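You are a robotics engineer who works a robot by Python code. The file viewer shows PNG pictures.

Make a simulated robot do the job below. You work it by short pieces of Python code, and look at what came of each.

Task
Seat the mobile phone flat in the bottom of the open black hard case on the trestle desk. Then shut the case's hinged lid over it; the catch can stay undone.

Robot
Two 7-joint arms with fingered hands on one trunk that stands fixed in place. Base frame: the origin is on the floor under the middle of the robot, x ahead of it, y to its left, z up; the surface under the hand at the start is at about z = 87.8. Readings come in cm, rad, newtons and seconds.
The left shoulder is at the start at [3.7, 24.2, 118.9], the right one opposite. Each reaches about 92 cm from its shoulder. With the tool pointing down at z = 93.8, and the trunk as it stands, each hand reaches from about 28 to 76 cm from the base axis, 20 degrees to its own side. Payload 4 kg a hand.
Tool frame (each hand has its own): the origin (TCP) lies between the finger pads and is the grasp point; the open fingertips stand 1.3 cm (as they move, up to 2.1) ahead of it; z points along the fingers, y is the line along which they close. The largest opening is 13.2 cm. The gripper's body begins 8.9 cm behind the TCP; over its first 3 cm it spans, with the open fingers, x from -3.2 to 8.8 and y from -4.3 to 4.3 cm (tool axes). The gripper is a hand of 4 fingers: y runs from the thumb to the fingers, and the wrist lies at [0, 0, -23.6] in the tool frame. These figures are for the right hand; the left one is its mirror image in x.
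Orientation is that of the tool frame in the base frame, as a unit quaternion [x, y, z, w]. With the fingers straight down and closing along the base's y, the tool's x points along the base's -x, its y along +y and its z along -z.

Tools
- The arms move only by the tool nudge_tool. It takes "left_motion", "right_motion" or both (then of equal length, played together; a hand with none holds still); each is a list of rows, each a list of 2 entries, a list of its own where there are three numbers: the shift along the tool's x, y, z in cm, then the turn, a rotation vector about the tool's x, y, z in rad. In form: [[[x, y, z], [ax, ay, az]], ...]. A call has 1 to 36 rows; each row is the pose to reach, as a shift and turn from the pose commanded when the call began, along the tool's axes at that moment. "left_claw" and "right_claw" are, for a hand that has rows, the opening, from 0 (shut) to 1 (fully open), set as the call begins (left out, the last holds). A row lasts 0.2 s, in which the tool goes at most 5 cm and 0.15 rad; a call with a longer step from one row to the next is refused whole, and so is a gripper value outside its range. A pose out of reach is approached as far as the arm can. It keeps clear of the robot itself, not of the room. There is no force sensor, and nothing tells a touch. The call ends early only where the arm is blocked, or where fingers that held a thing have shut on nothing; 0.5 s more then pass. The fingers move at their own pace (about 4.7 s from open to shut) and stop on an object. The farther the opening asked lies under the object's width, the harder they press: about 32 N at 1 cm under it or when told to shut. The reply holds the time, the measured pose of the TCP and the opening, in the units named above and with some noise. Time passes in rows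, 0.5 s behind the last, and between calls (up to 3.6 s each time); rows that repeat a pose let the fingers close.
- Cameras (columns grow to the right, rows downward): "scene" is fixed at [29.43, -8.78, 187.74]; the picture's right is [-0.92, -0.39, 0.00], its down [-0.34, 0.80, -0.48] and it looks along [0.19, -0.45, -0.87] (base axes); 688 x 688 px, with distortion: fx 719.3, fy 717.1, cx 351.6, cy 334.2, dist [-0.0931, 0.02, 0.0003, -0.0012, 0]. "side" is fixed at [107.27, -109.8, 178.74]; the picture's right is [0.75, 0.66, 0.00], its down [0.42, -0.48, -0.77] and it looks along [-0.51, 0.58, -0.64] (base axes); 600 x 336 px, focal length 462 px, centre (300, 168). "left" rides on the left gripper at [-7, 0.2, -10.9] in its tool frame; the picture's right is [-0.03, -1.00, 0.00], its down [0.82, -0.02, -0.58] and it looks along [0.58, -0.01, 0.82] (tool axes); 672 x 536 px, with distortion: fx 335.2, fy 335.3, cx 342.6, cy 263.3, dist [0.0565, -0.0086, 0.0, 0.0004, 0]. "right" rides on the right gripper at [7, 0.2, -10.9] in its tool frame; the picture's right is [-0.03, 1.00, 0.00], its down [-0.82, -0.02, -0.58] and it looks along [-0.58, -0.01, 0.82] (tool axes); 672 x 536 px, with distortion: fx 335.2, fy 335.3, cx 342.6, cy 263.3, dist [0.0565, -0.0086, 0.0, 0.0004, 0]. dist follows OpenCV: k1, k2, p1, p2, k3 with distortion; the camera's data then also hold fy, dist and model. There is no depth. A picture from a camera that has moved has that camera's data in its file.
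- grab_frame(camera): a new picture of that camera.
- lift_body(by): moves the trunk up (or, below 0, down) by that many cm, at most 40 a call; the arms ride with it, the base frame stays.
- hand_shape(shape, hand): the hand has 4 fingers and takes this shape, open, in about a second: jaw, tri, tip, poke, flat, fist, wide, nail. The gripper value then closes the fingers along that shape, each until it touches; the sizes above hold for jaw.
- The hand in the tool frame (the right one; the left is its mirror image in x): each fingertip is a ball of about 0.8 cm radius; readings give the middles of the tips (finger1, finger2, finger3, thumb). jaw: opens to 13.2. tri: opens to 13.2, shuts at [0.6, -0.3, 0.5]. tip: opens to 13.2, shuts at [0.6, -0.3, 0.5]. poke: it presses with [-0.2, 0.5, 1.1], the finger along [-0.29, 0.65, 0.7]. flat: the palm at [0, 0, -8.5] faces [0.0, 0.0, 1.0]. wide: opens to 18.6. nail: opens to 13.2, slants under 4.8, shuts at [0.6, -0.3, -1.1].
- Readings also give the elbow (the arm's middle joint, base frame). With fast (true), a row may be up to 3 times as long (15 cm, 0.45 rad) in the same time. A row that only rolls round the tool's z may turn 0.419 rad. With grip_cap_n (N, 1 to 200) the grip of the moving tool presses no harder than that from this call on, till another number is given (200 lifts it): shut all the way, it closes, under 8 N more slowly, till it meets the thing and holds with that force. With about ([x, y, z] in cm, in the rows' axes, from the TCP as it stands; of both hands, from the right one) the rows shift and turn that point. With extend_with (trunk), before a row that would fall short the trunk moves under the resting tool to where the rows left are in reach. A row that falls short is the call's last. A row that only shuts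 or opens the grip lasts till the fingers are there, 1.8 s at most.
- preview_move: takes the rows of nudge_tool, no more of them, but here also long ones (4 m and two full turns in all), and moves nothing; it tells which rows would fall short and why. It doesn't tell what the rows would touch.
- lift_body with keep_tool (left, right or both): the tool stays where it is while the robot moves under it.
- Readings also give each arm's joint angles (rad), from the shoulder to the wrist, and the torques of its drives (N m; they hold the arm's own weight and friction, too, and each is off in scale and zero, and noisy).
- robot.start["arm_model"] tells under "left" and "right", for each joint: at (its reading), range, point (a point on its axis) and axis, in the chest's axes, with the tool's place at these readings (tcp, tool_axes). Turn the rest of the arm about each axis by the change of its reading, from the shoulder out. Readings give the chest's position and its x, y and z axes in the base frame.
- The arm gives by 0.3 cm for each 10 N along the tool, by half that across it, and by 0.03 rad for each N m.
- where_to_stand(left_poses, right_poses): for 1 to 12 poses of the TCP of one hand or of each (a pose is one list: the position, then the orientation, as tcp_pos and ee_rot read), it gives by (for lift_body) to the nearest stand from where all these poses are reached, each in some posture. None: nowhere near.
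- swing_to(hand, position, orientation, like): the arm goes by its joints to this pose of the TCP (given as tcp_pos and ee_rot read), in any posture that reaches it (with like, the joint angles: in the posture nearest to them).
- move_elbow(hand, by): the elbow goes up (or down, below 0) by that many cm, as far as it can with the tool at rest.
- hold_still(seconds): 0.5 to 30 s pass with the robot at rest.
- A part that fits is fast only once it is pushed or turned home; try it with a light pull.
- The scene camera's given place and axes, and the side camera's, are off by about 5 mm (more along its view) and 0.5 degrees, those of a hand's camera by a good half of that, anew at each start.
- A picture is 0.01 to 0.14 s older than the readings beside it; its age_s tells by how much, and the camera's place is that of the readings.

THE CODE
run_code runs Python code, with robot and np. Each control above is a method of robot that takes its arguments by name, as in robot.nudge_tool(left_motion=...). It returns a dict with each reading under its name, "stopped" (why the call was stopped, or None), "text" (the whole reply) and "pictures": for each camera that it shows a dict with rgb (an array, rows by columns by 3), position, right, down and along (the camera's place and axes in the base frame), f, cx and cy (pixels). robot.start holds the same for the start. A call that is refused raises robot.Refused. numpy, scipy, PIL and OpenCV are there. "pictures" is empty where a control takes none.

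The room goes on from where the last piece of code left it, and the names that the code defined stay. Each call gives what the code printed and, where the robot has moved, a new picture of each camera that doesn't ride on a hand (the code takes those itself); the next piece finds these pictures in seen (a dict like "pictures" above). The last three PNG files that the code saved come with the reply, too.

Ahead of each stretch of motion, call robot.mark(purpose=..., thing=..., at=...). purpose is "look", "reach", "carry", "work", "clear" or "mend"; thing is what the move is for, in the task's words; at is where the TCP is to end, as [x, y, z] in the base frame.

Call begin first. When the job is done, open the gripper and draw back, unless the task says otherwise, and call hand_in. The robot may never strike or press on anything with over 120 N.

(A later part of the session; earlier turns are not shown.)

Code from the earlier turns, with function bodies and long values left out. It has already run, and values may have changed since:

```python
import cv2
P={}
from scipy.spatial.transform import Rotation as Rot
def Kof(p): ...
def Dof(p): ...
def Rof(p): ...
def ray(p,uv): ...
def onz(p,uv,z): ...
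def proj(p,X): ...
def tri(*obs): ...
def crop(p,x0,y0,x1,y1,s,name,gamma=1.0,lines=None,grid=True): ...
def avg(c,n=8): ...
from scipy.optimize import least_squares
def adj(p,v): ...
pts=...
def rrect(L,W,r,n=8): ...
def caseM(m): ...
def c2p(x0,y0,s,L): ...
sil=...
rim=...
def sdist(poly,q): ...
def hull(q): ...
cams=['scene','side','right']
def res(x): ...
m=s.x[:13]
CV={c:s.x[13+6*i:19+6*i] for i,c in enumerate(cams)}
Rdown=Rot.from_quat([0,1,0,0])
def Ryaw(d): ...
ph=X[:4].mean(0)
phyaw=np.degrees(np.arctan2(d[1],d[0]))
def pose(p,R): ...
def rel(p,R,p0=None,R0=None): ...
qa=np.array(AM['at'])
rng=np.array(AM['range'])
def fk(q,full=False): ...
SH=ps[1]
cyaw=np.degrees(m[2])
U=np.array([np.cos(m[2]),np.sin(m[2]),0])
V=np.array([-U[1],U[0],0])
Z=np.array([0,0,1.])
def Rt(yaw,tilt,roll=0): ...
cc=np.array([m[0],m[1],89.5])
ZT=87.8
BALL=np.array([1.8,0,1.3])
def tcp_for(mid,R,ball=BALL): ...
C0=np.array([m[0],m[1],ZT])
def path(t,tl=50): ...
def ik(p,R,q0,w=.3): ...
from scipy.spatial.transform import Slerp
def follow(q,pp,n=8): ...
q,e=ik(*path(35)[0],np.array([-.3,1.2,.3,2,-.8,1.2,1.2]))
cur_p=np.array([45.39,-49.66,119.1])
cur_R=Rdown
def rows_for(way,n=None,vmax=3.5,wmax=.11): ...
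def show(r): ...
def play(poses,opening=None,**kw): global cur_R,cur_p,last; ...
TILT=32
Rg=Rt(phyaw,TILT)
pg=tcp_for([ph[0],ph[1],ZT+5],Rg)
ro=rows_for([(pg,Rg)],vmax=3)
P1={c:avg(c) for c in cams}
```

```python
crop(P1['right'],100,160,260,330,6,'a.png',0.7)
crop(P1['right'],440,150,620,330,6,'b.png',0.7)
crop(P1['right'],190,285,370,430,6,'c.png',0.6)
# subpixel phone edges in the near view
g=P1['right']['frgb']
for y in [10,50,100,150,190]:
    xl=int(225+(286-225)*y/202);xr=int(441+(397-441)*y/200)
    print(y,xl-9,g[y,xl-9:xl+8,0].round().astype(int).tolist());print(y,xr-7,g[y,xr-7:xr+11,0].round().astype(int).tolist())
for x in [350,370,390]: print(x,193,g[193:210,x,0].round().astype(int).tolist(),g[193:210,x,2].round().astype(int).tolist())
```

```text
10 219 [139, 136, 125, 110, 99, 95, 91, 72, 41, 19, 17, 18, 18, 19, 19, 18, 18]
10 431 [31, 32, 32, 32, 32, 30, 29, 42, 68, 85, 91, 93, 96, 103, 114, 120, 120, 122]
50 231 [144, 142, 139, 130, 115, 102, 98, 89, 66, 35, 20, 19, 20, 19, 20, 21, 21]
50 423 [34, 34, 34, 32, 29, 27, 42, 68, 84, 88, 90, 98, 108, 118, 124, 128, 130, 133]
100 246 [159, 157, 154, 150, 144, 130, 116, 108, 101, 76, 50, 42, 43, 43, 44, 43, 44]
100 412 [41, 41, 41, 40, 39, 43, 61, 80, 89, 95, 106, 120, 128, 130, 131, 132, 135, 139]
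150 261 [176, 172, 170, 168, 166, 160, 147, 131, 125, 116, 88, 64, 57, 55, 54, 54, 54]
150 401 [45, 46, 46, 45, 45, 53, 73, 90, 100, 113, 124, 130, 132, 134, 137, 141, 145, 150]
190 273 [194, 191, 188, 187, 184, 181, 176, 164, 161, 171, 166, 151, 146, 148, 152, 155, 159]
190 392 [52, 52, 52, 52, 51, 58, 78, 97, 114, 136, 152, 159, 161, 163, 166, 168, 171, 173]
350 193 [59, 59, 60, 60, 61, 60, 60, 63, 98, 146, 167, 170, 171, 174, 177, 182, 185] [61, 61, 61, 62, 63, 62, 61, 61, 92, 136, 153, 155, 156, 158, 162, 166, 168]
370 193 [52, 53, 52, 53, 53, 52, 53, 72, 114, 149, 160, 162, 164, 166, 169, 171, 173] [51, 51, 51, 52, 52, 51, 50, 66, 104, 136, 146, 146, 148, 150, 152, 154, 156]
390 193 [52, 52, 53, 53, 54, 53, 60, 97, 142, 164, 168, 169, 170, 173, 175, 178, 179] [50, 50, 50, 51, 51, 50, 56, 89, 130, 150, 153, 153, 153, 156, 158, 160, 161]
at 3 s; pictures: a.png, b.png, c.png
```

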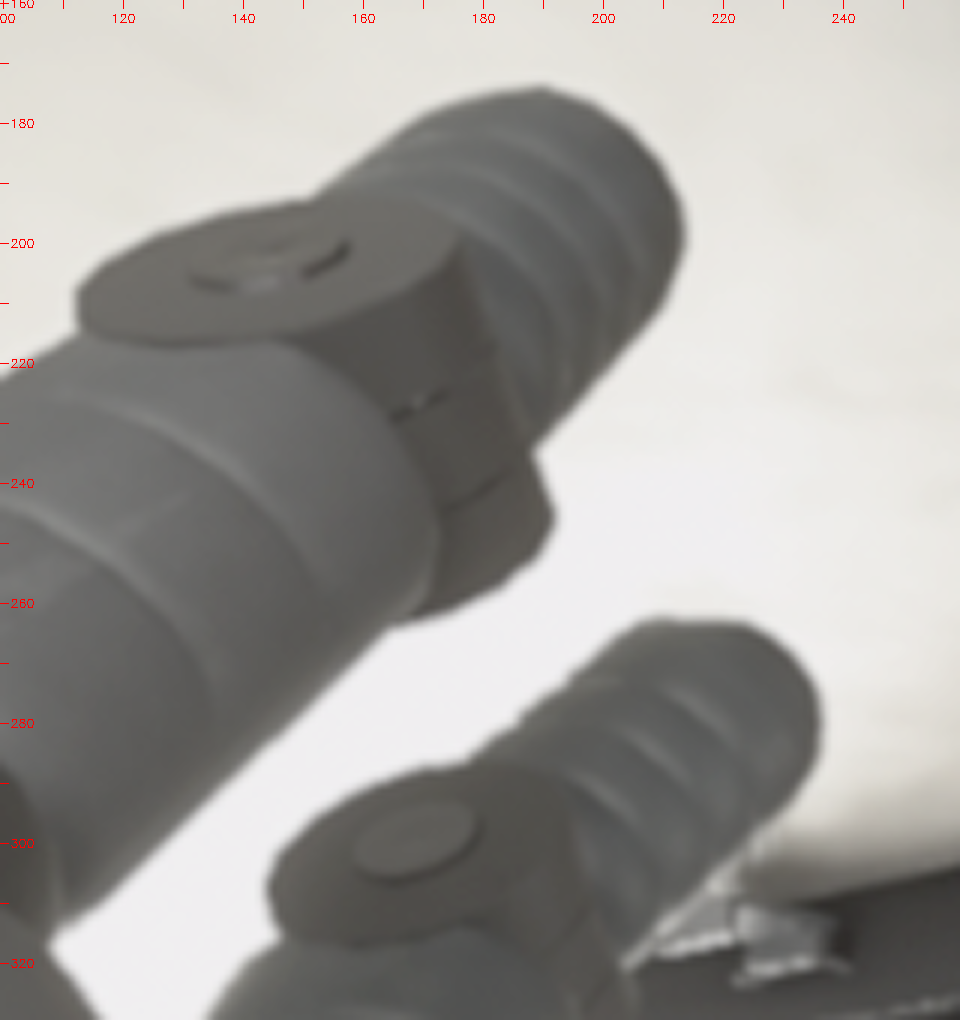

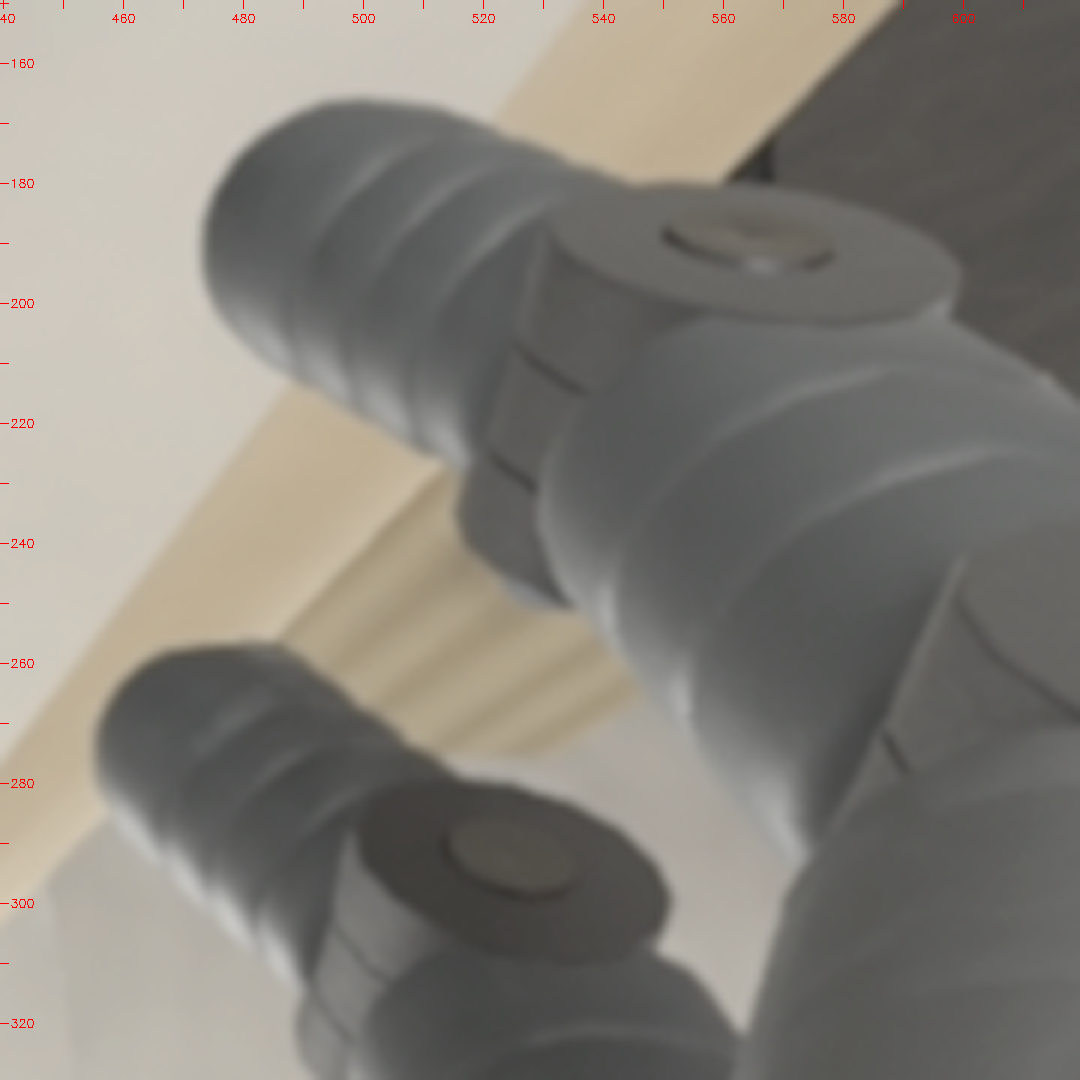

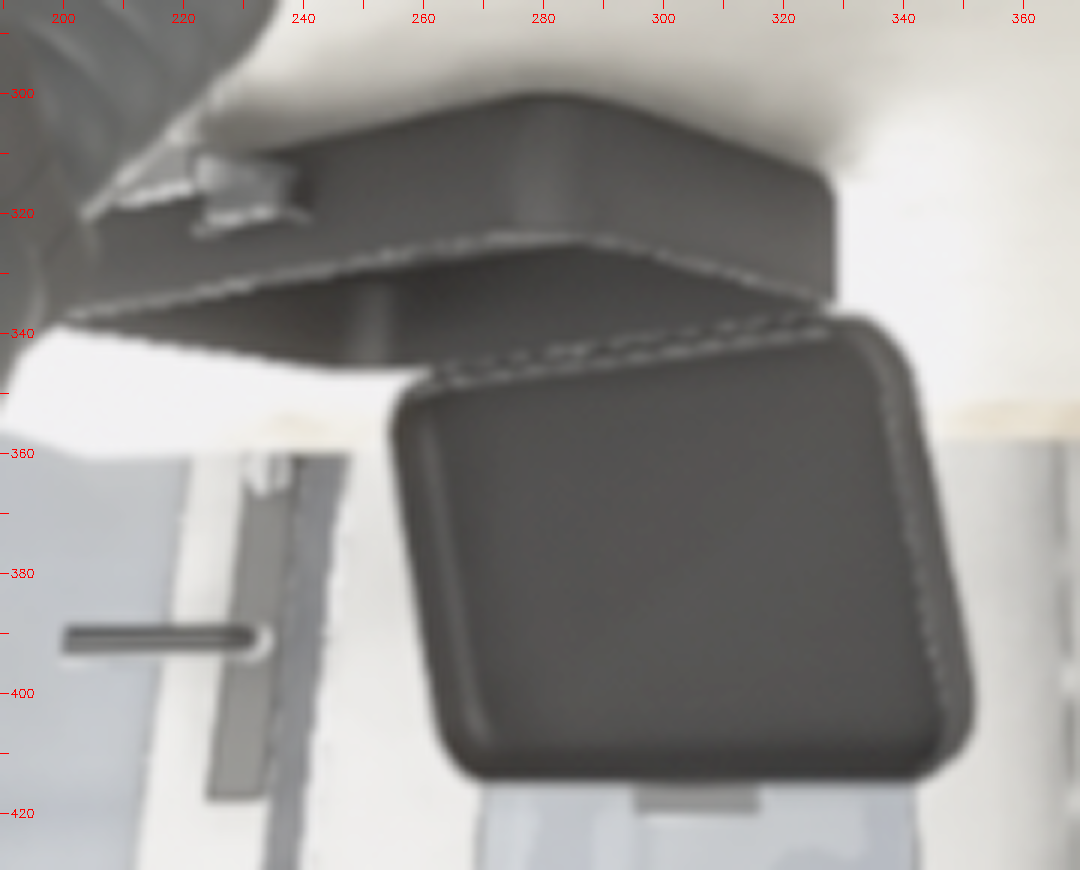

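```python
# nominal hand camera in the tool frame
al=np.array([-.5771,-.0148,.8165]);al/=np.linalg.norm(al);ri=np.array([-.0255,.9997,0]);ri-=al*(ri@al);ri/=np.linalg.norm(ri)
TC=dict(P['right']);TC.update(position=np.array([7,.18,-10.9]),right=ri,along=al,down=np.cross(al,ri))
def toolpose(p):
    R=Rot.from_matrix(Rof(p).T@Rof(TC));return np.array(p['position'])-R.apply(TC['position']),R
def handcam(p,v,e=np.zeros(6)):
    t,R=toolpose(p);t=t+e[:3];R=Rot.from_rotvec(e[3:])*R;c=adj(TC,v);q=dict(p);q['position']=t+R.apply(c['position'])
    for k in ['right','down','along']: q[k]=R.apply(c[k])
    return q
print(toolpose(P['right'])[0],toolpose(P1['right'])[0],cur_p,np.degrees((toolpose(P1['right'])[1]*cur_R.inv()).as_rotvec()))
def rays(p,uv):
    n=cv2.undistortPoints(np.array(uv,float)[:,None],Kof(p),Dof(p))[:,0];d=np.c_[n,np.ones(len(n))]@Rof(p);return d/np.linalg.norm(d,axis=1)[:,None]
balls=[([1.8,-5.29,.62],c2p(100,160,6,[(542,88),(600,110),(655,162),(685,230),(665,302)])),
([-1.8,-5.29,.62],c2p(100,160,6,[(660,618),(740,622),(795,660),(821,720),(805,780)])),
([1.8,5.29,.62],c2p(440,150,6,[(360,98),(280,122),(222,180),(202,250),(225,322)])),
([-1.8,5.29,.62],c2p(440,150,6,[(250,641),(170,650),(118,690),(96,750),(112,810)])),
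([1.8,-7.4,.53],c2p(0,0,2,[(245,351),(285,367),(308,405),(295,440)])),([-1.8,-7.4,.53],c2p(0,0,2,[(330,529),(360,541),(372,568)])),
([1.8,7.4,.53],c2p(0,0,2,[(1130,325),(1090,342),(1071,378)])),([-1.8,7.4,.53],c2p(0,0,2,[(1055,513),(1025,526),(1014,552)]))]
discs=[(1,-1,c2p(100,160,6,[(270,271)])),(-1,-1,c2p(100,160,6,[(421,852)])),(1,1,c2p(440,150,6,[(751,251)])),(-1,1,c2p(440,150,6,[(510,869)]))]
scrL=[(226.3,10),(238.9,50),(254.9,100),(270.9,150)];scrR=[(438.6,10),(429.5,50),(418.1,100),(407.0,150)];scrF=[(350,201.3),(370,200.8),(390,200.3)]
outL=[(221.3,10),(234.7,50),(251.2,100),(267.0,150)];outR=[(444.4,10),(435.0,50),(422.3,100),(409.9,150)]
sil1=(c2p(190,285,6,[(330,143),(450,112),(550,92),(650,113),(760,153),(825,180),(835,250),(100,332),(220,353),(350,370)]),c2p(190,285,6,[(860,317),(905,358),(935,500),(965,640),(972,720),(930,772),(850,782),(560,783),(480,778),(440,730),(415,600),(392,440),(405,390)]))
rim1=c2p(190,285,6,[(160,300),(300,272),(420,250),(520,238),(660,259),(760,284)])
def phoneM(h,ins=0):
    x,y,z,yaw,L,W,bz=h;u=np.array([np.cos(yaw),np.sin(yaw),0]);v=np.array([-u[1],u[0],0])
    return np.array([[x,y,z]+a*u*(L/2-ins)+b*v*(W/2-ins) for a,b in [(1,-1),(-1,-1),(-1,1),(1,1)]])
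def lineres(c,uv,a,b):
    n=np.cross(a-c['position'],b-c['position']);n/=np.linalg.norm(n);return rays(c,uv)@n*c['f']
def unpack(x): return x[:13],x[13:19],x[19:25],x[25:31],x[31:37],x[37:43],x[43:50],x[50:54]
def res2(x):
    m,vs,vd,vh,e0,e1,h,fg=unpack(x);r=[]
    for v,a,b in [(vs,.4,.006),(vd,.4,.006),(vh,.2,.004),(e0,.04,.001),(e1,.04,.001)]: r+=list(v[:3]/a)+list(v[3:]/b)
    C={'scene':adj(P['scene'],vs),'side':adj(P['side'],vd),'right':handcam(P['right'],vh,e0)};c1=handcam(P1['right'],vh,e1);tc=adj(TC,vh)
    S=phoneM(h,h[6]);O=phoneM(h)
    for j,k in enumerate('ABCD'):
        for c,uv in pts[k].items(): r+=list((proj(C[c],S[j])[0]-uv)/.5)
    for uv,a,b in [(scrL,S[0],S[1]),(scrR,S[2],S[3]),(scrF,S[0],S[3]),(outL,O[0],O[1]),(outR,O[2],O[3])]: r+=list(lineres(c1,uv,a,b)/.3)
    b,l=caseM(m)
    for c,s_,rm in [(C[k],sil[k],rim[k]) for k in cams]+[(c1,sil1,rim1)]:
        r+=list(sdist(hull(proj(c,np.vstack(b))),s_[0])/.5)+list(sdist(hull(proj(c,np.vstack(l))),s_[1])/.5)+list(sdist(proj(c,b[2]),rm)/1.)
    for B,uv in balls: r+=list((np.linalg.norm(np.cross(rays(tc,uv),np.array(B)-tc['position']),axis=1)-fg[3])/.05)
    for sx,sy,uv in discs: r+=list((proj(tc,[sx*1.8+fg[0],sy*fg[1],fg[2]])[0]-uv[0])/1.)
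    r+=[(m[11]-87.8)/.3,(m[12]-.3)/.2,m[10]/.3,(h[2]-m[11]-.85)/.3,(fg[3]-.8)/.03]
    return np.array(r)
x0=np.r_[m,CV['scene'],CV['side'],np.zeros(18),ph,np.radians(phyaw),14.1,6.9,.2,.9,5.8,-1.2,.8]
s2=least_squares(res2,x0,loss='soft_l1',x_scale='jac');sd=np.sqrt(np.diag(np.linalg.inv(s2.jac.T@s2.jac)))
np.set_printoptions(precision=3,suppress=True)
print(s2.cost,len(s2.fun))
for n,a,b in zip('m vs vd vh e0 e1 h fg'.split(),unpack(s2.x),unpack(sd)): print(n,a,'\n   +-',b)
m,vs,vd,vh,e0,e1,h,fg=unpack(s2.x);tc=adj(TC,vh)
def onx(uv,x):
    o,d=ray(tc,uv);return o+d*(x-o[0])/d[0]
print('mid joint 8.9',onx((659,256),2.85),'open: distal',onx((605.5,192),1.8+fg[0]),'mid',onx((649,257),2.85))
```

```text
[ 45.38 -49.72 119.09] [ 31.88 -51.71  94.78] [ 31.86 -51.72  94.86] [-0.11  0.11  0.18]
73.96755750283945 248
m [ 70.542 -57.016  -0.836  16.742  10.817   2.986   1.77    1.929   1.452
   0.234  -0.071  87.908   0.257] 
   +- [0.111 0.112 0.003 0.075 0.055 0.074 0.081 0.008 0.093 0.033 0.033 0.095
 0.097]
vs [ 0.208 -1.036  0.03  -0.002 -0.004  0.004] 
   +- [0.366 0.422 0.297 0.004 0.003 0.003]
vd [-0.007 -0.182  0.07   0.001 -0.002 -0.001] 
   +- [0.294 0.356 0.332 0.004 0.003 0.003]
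vh [-0.381 -0.084  0.653 -0.002 -0.001  0.002] 
   +- [0.037 0.042 0.063 0.002 0.002 0.002]
e0 [-0.004  0.061 -0.002  0.001  0.     0.   ] 
   +- [0.039 0.068 0.038 0.001 0.001 0.001]
e1 [ 0.002 -0.039 -0.001 -0.    -0.    -0.001] 
   +- [0.039 0.058 0.038 0.001 0.001 0.001]
h [ 31.451 -52.021  88.583   0.177  14.026   6.911   0.166] 
   +- [0.097 0.064 0.069 0.003 0.111 0.032 0.009]
fg [ 0.859  5.959 -1.59   0.795] 
   +- [0.077 0.071 0.121 0.02 ]
mid joint 8.9 [ 2.85   5.83  -4.934] open: distal [ 2.659  6.982 -1.671] mid [ 2.85   5.642 -4.958]
at 3 s; pictures: none, as the robot has not moved
```

```python
for i in range(4):
    r=robot.grab_frame(camera='right');print(list(r.keys()),toolpose(r['pictures']['right'])[0])
ph=np.array(h[:3]);phyaw=np.degrees(h[3]);PU=np.array([np.cos(h[3]),np.sin(h[3]),0])
cyaw=np.degrees(m[2]);U=np.array([np.cos(m[2]),np.sin(m[2]),0]);V=np.array([-U[1],U[0],0]);C0=np.array([m[0],m[1],ZT])
BALL=np.array([1.8,0,.62])
def tcp_for(mid,R): return np.array(mid)-R.apply(BALL)
OFF=4.3;TILT=34
Rg=Rt(phyaw,TILT);gb=np.array([ph[0],ph[1],88.62])-OFF*PU
Rp=Rt(cyaw,TILT-11)
pp=[(tcp_for(gb,Rg),Rg),(tcp_for(gb+7*Z,Rg),Rg),(tcp_for(C0-OFF*U+9*Z,Rp),Rp),(tcp_for(C0-OFF*U+3*Z,Rp),Rp)]
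for i in range(2):
    r=robot.preview_move(right_motion=[rel(*a) for a in pp]);print(r['text'],list(r.keys()))
follow(np.array(last['right_joint angles']),pp)
```

```text
['stopped', 'text', 'taken', 'pictures'] [ 31.883 -51.707  94.78 ]
['stopped', 'text', 'taken', 'pictures'] [ 31.883 -51.707  94.78 ]
['stopped', 'text', 'taken', 'pictures'] [ 31.883 -51.707  94.78 ]
['stopped', 'text', 'taken', 'pictures'] [ 31.883 -51.707  94.78 ]
every row is in reach
right fingertips at the last pose, as now bent (base frame): [[71.5, -50.2, 90.9], [73.7, -52.7, 92.3], [65.8, -59.8, 92.3], [63.6, -57.3, 90.9]] ['stopped', 'text', 'every row is in reach', 'right fingertips at the last pose, as now bent (base frame)', 'pictures']
every row is in reach
right fingertips at the last pose, as now bent (base frame): [[71.5, -50.2, 90.9], [73.7, -52.7, 92.3], [65.8, -59.8, 92.3], [63.6, -57.3, 90.9]] ['stopped', 'text', 'every row is in reach', 'right fingertips at the last pose, as now bent (base frame)', 'pictures']
[ 0.741  2.196 -1.459  2.28  -1.428  0.174  1.362] 0.0 [ -7.416 -54.658 133.343]
[ 0.912  2.326 -1.361  2.32  -1.196  0.424  1.214] 0.0 [-12.384 -52.004 134.007]
[ 1.351  0.765 -0.894  0.945 -2.335  1.557  2.422] 0.0 [ 30.337 -46.928 113.141]
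[ 1.257  0.758 -0.901  0.929 -2.341  1.454  2.447] 0.0 [ 29.821 -46.731 110.58 ]
at 3 s; pictures: scene, side
```

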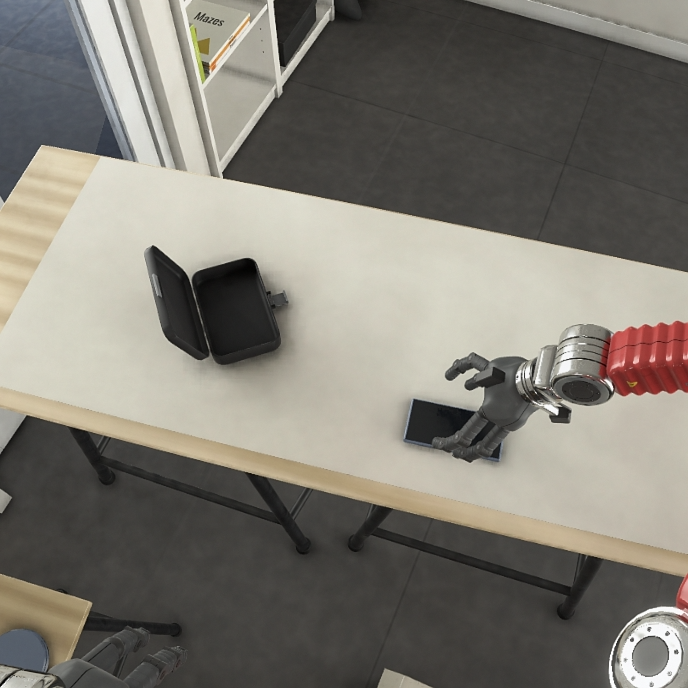

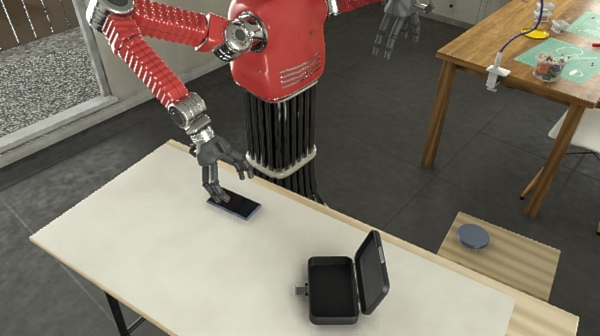

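```python
pg=tcp_for(gb,Rg)
robot.mark(purpose='reach',thing='mobile phone',at=[float(v) for v in pg])
r2=play(rows_for([(pg+1.2*Z,Rg),(pg,Rg)],vmax=1.7),opening=8.2)
P2={c:avg(c) for c in cams}
print(toolpose(P2['right'])[0]-cur_p)
O=phoneM(h);OL=[(np.vstack([O,O[:1]]),(255,0,0))]
crop(handcam(P2['right'],vh),0,0,672,536,2,'c.png',0.7,OL)
crop(adj(P2['scene'],vs),380,330,620,520,5,'a.png',0.7)
crop(adj(P2['side'],vd),160,110,290,230,8,'b.png',0.7)
```

```text
stopped None t 4.6
tcp_pos [28.25, -52.42, 90.24]
ee_rot [-0.084, 0.953, 0.028, 0.291]
opening 8.13
fingertips [[1.81, 4.86, 0.47], [-1.9, 4.96, 0.61], [-1.86, -4.92, 0.59], [1.82, -4.93, 0.5]]
joint angles [0.761, 2.199, -1.464, 2.281, -1.4, 0.19, 1.335]
joint torques [-1.73, 11.28, 3.62, 0.01, -0.09, -0.1, -0.46]
elbow [-7.98, -54.8, 133.06]
err [-0.096  0.156  0.099] [0.25  0.062 0.014] chest [1.77, 0.12, 118.87]
tips [[26.17, -47.85, 88.86], [29.26, -47.2, 90.82], [30.96, -56.94, 90.77], [27.91, -57.48, 88.79]]
[0.081 0.004 0.025]
at 5 s; pictures: scene, side, c.png, a.png, b.png
```

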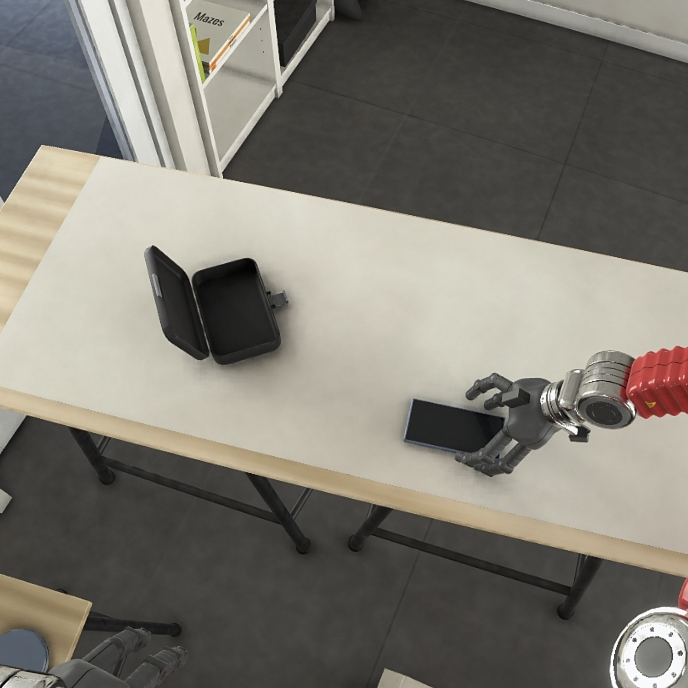

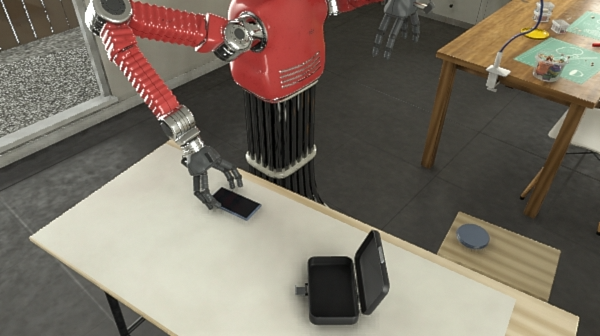

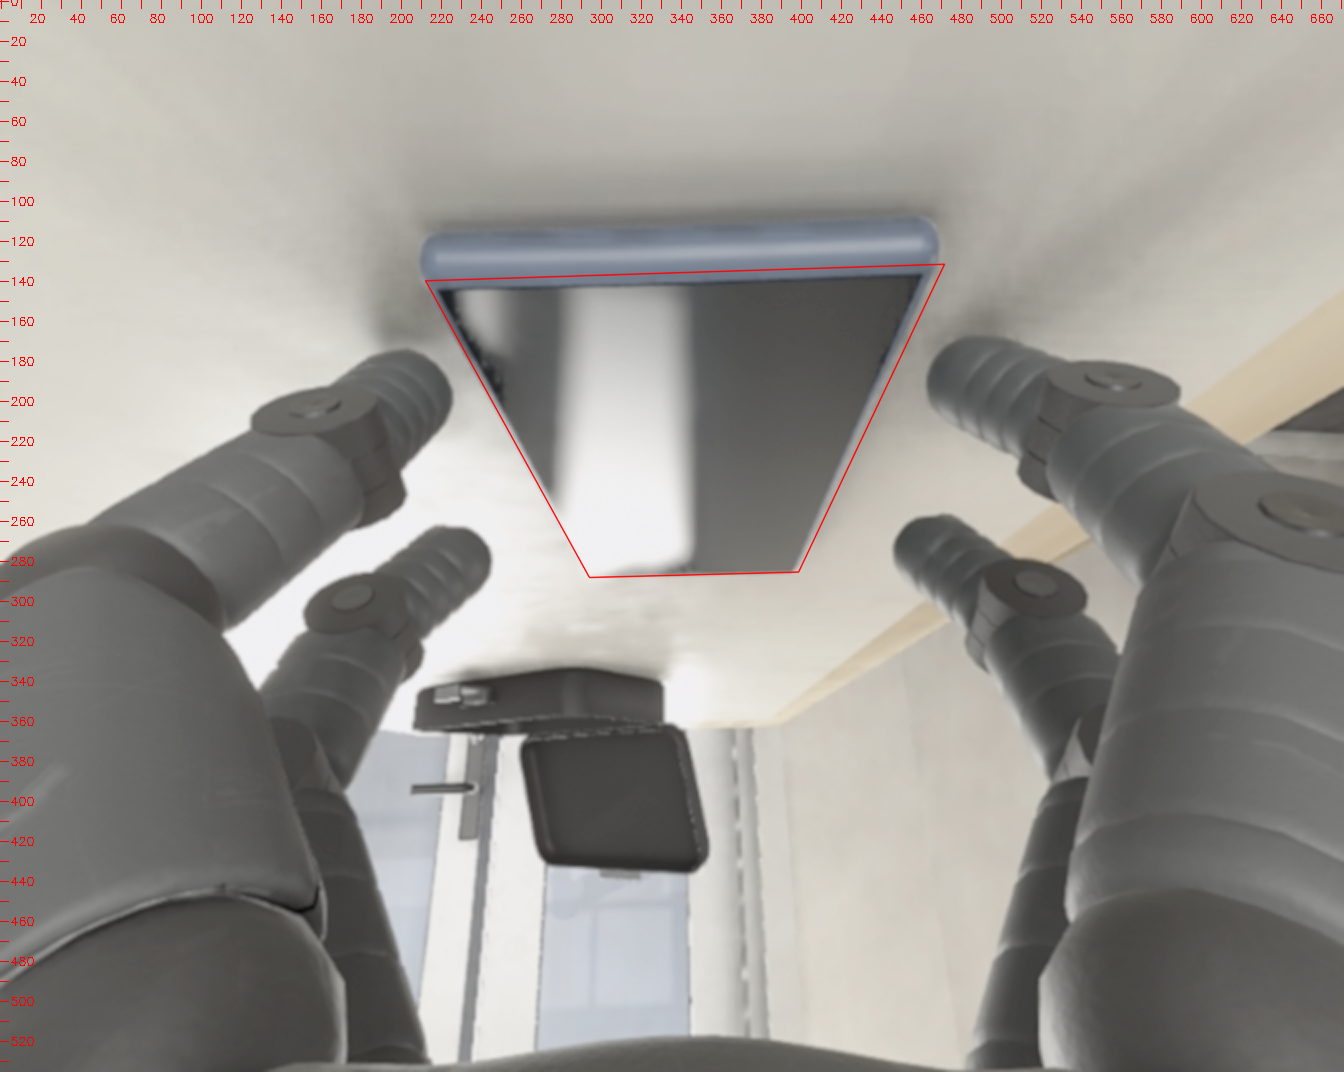

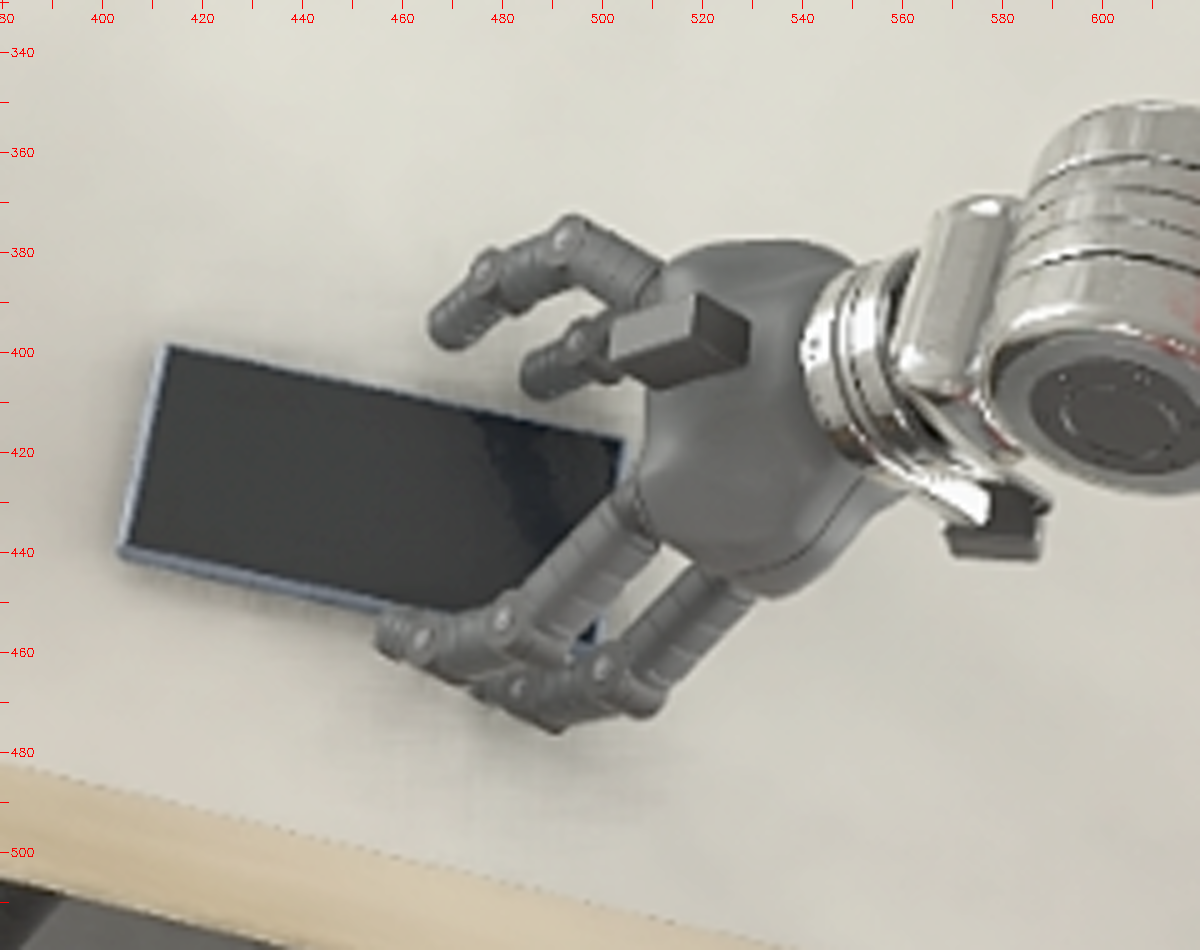

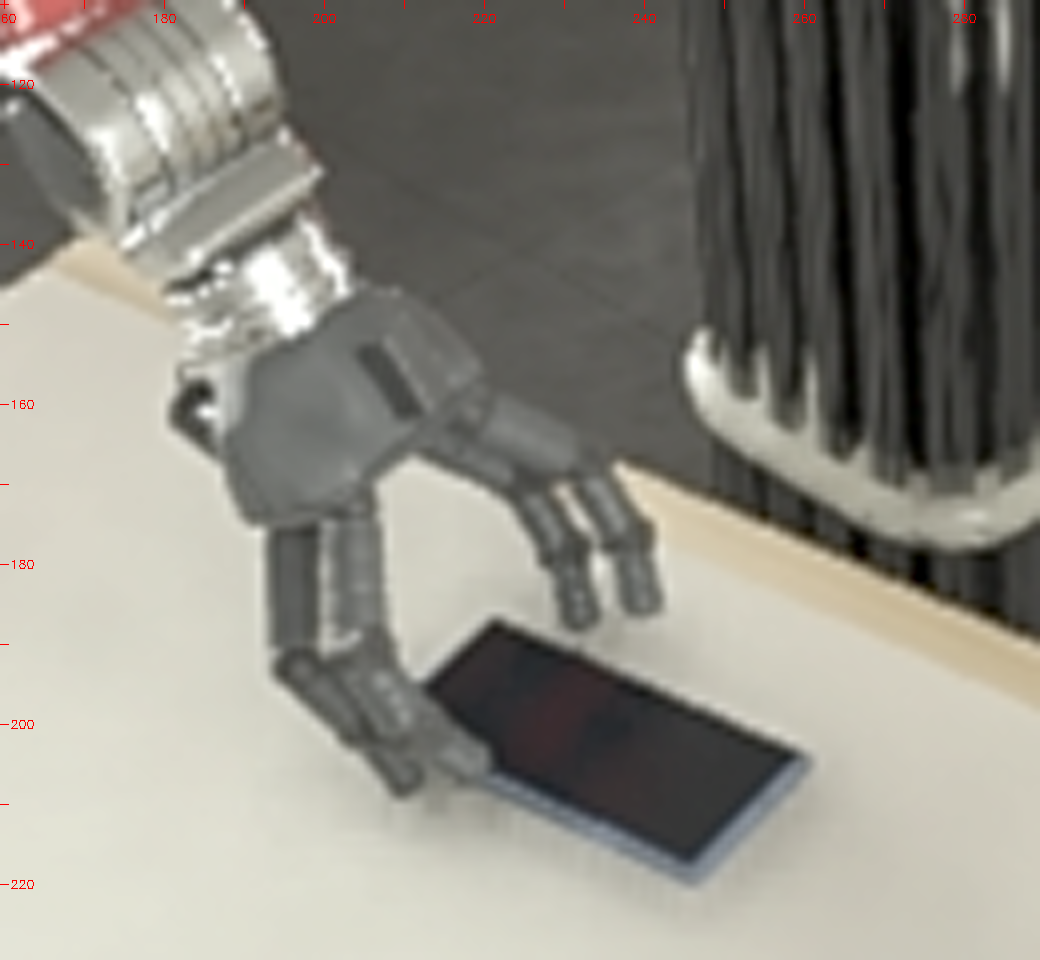

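```python
crop(P2['right'],170,100,270,230,8,'a.png',0.8)
crop(P2['right'],420,95,530,225,8,'b.png',0.8)
c2=handcam(P2['right'],vh)
S=phoneM(h,h[6]);print(proj(c2,S))
for z in [88.5,88.6,88.7,88.8]:
    a=onz(c2,(218.3,144.6),z);b=onz(c2,(461,136.6),z);print(z,a,b,np.linalg.norm(a-b),h[5]-2*h[6])
t,R=toolpose(P2['right']);print(t+R.apply([[1.8,4.9,.6],[1.8,-4.9,.6]]))
# fingertip top edge rows in both views
def top(p,x0,x1,y0,y1):
    g=p['frgb'][y0:y1,x0:x1].mean(2);o=[]
    for c in g.T:
        th=(c[:3].mean()+c[-3:].mean())/2;i=np.argmax(c<th);o.append(y0+i-1+(c[i-1]-th)/(c[i-1]-c[i]))
    return round(min(o),2)
print(top(P1['right'],182,194,168,181),top(P2['right'],195,207,168,181));print(top(P1['right'],494,506,160,173),top(P2['right'],483,495,161,174))
print(top(P1['right'],208,222,256,269),top(P2['right'],217,231,256,269));print(top(P1['right'],472,484,250,263),top(P2['right'],463,475,251,264))
```

```text
[[296.36  287.463]
 [220.833 144.11 ]
 [463.34  136.412]
 [396.61  284.858]]
88.5 [ 25.424 -56.562  88.5  ] [ 24.234 -49.99   88.5  ] 6.679513906943263 6.5794701617756814
88.6 [ 25.299 -56.53   88.6  ] [ 24.128 -50.059  88.6  ] 6.576134246961604 6.5794701617756814
88.7 [ 25.175 -56.498  88.7  ] [ 24.022 -50.129  88.7  ] 6.472754586979938 6.5794701617756814
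88.8 [ 25.05  -56.466  88.8  ] [ 23.916 -50.199  88.8  ] 6.369374926998278 6.5794701617756814
[[ 26.416 -47.951  88.681]
 [ 28.158 -57.594  88.643]]
173.96 174.55
166.04 167.32
262.55 262.33
256.75 256.65
at 5 s; pictures: a.png, b.png
```

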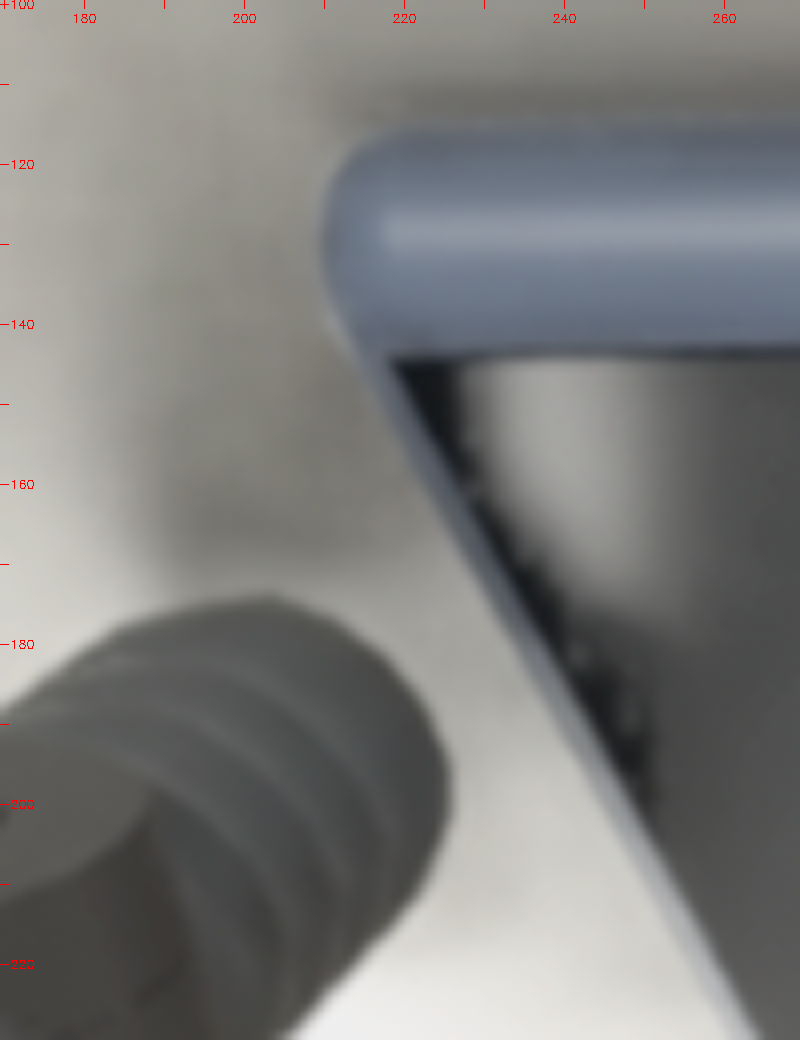

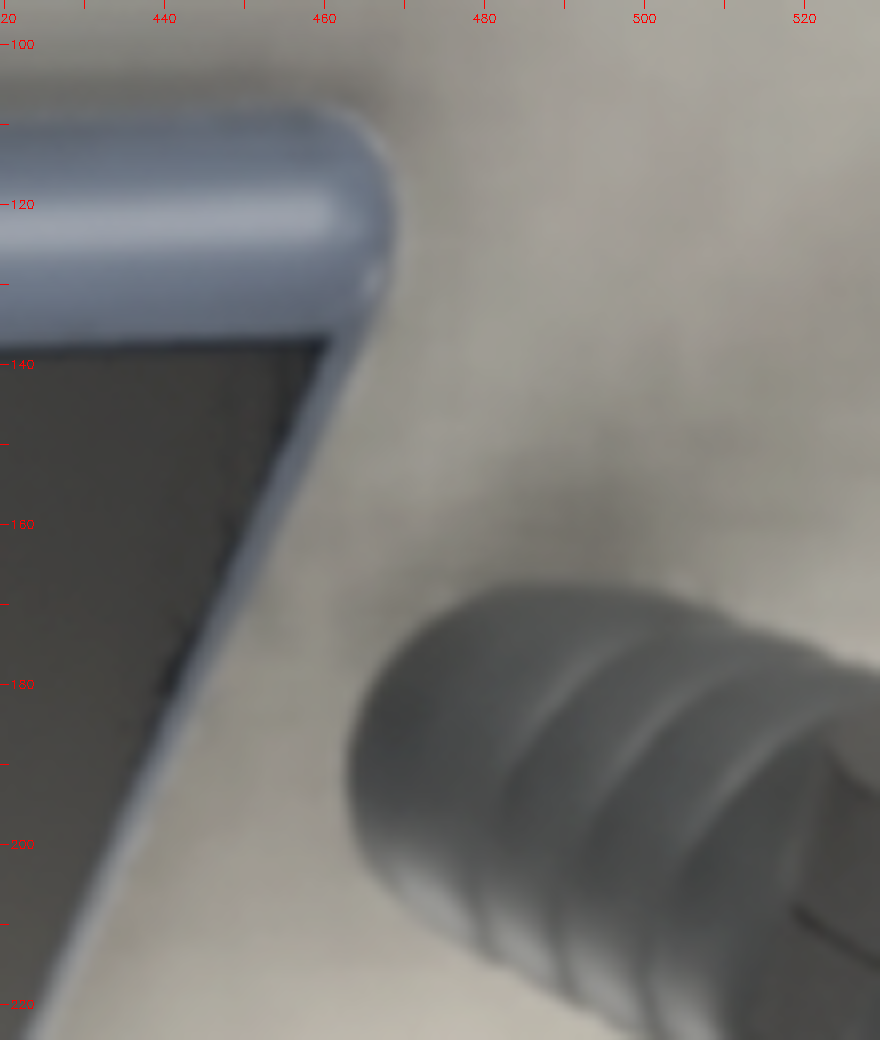

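```python
r3=play([(cur_p,cur_R)],opening=5.7)
P3={c:avg(c,4) for c in cams}
print(toolpose(P3['right'])[0]-cur_p)
crop(handcam(P3['right'],vh),0,0,672,536,2,'c.png',0.7,OL)
```

```text
stopped None t 5.9
tcp_pos [28.33, -52.48, 90.3]
ee_rot [-0.084, 0.953, 0.027, 0.291]
opening 5.05
fingertips [[1.79, 4.17, 0.54], [-1.78, 0.95, 0.08], [-1.77, -1.02, 0.0], [1.83, -3.84, 0.5]]
joint angles [0.759, 2.203, -1.461, 2.283, -1.4, 0.194, 1.335]
joint torques [-2.23, 10.55, 3.0, -0.85, 0.03, -0.36, -0.32]
elbow [-7.55, -54.68, 133.48]
err [-0.016  0.096  0.159] [ 0.14   0.052 -0.019] chest [1.79, 0.13, 118.82]
tips [[26.43, -48.58, 88.86], [29.66, -51.28, 91.23], [29.95, -53.23, 91.29], [27.79, -56.47, 88.85]]
[-0.036  0.066  0.031]
at 6 s; pictures: scene, side, c.png
```

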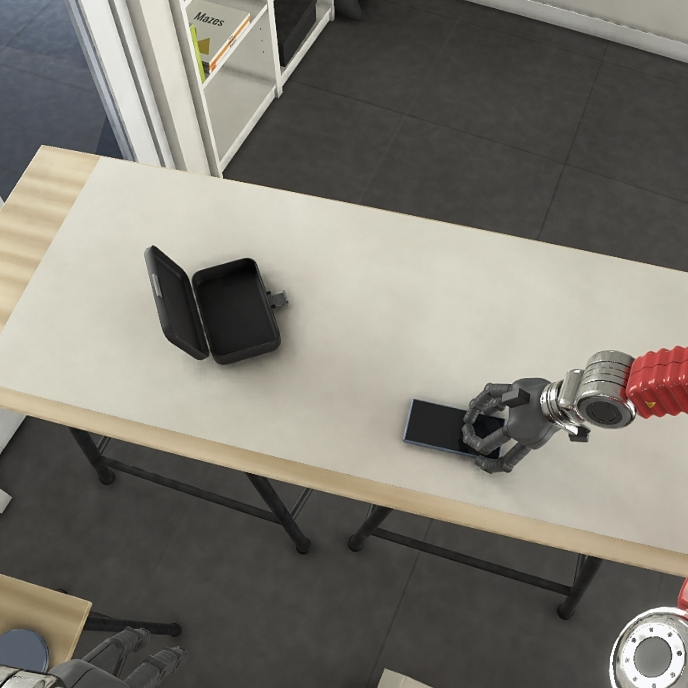

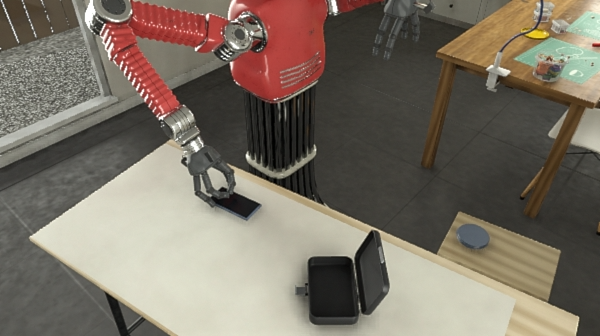

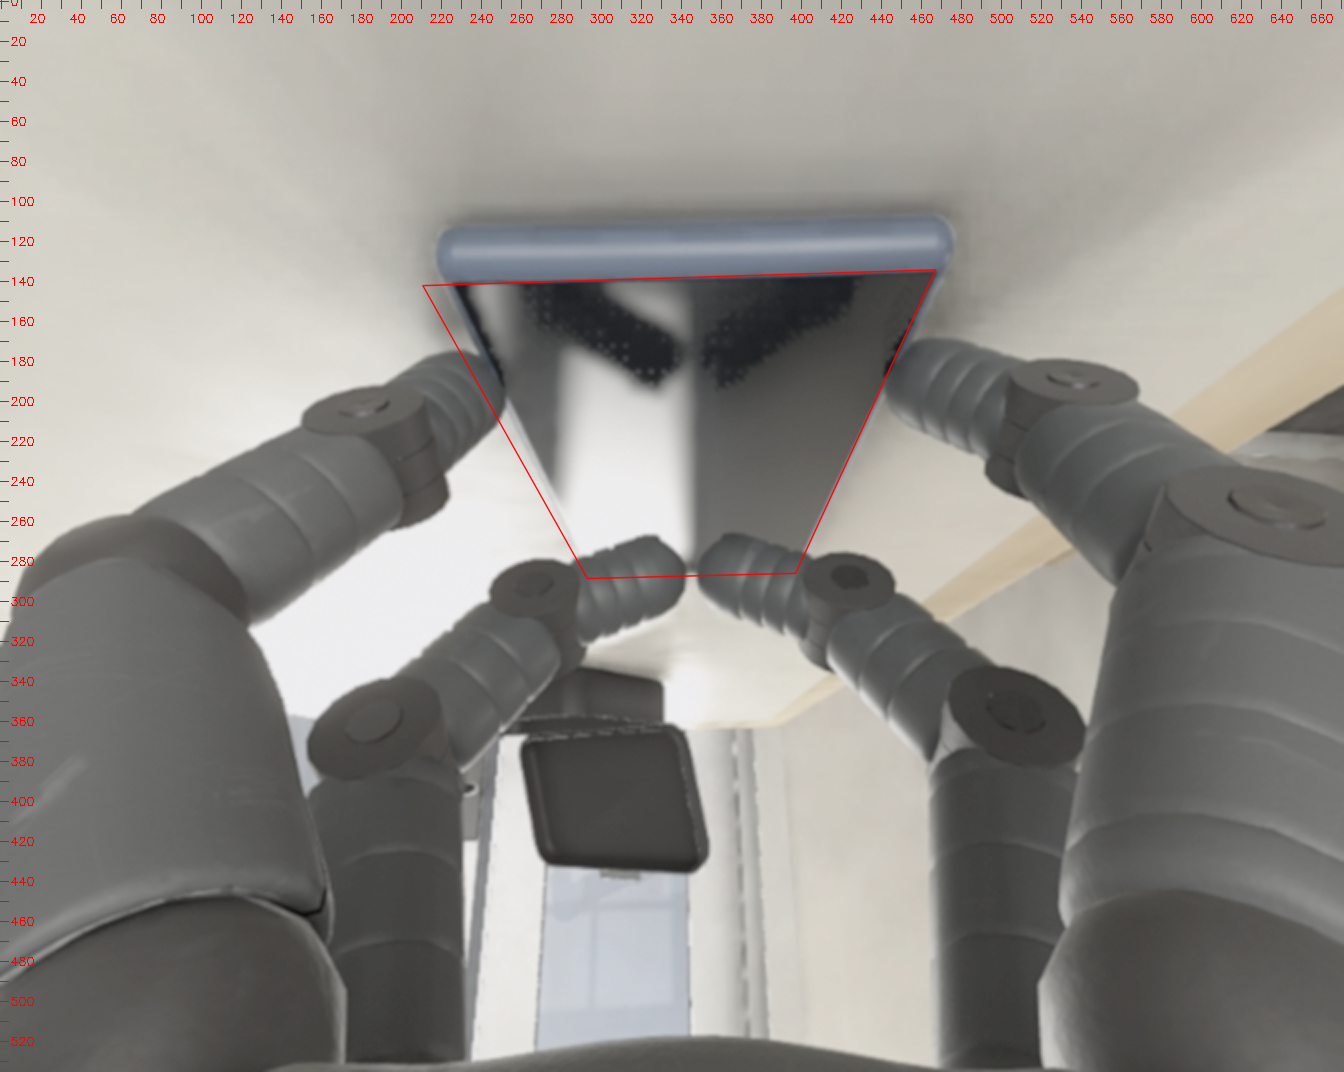

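```python
robot.mark(purpose='carry',thing='mobile phone',at=[float(v) for v in tcp_for(C0-OFF*U+3.1*Z,Rp)])
r4=play([(cur_p+Z*d,cur_R) for d in [.4,1.0,1.6]])
P4={c:avg(c,4) for c in cams}
print(toolpose(P4['right'])[0]-cur_p)
crop(handcam(P4['right'],vh),0,0,672,536,2,'c.png',0.7)
crop(adj(P4['side'],vd),160,110,290,230,8,'b.png',0.7,OL)
```

```text
stopped None t 7.8
tcp_pos [28.24, -52.53, 91.99]
ee_rot [-0.084, 0.953, 0.027, 0.291]
opening 5.64
fingertips [[1.82, 3.61, 0.49], [-1.74, 3.61, 0.49], [-1.79, -3.61, 0.48], [1.8, -3.71, 0.52]]
joint angles [0.81, 2.239, -1.449, 2.299, -1.33, 0.253, 1.278]
joint torques [-0.8, 10.98, 4.69, -1.6, 0.25, -0.67, -0.38]
elbow [-9.22, -53.58, 133.53]
err [-0.106  0.046  0.249] [ 0.14   0.052 -0.019] chest [1.81, 0.11, 118.82]
tips [[26.39, -49.19, 90.58], [29.3, -48.68, 92.57], [30.6, -55.78, 92.58], [27.71, -56.39, 90.54]]
[-0.131  0.063  0.232]
at 8 s; pictures: scene, side, c.png, b.png
```

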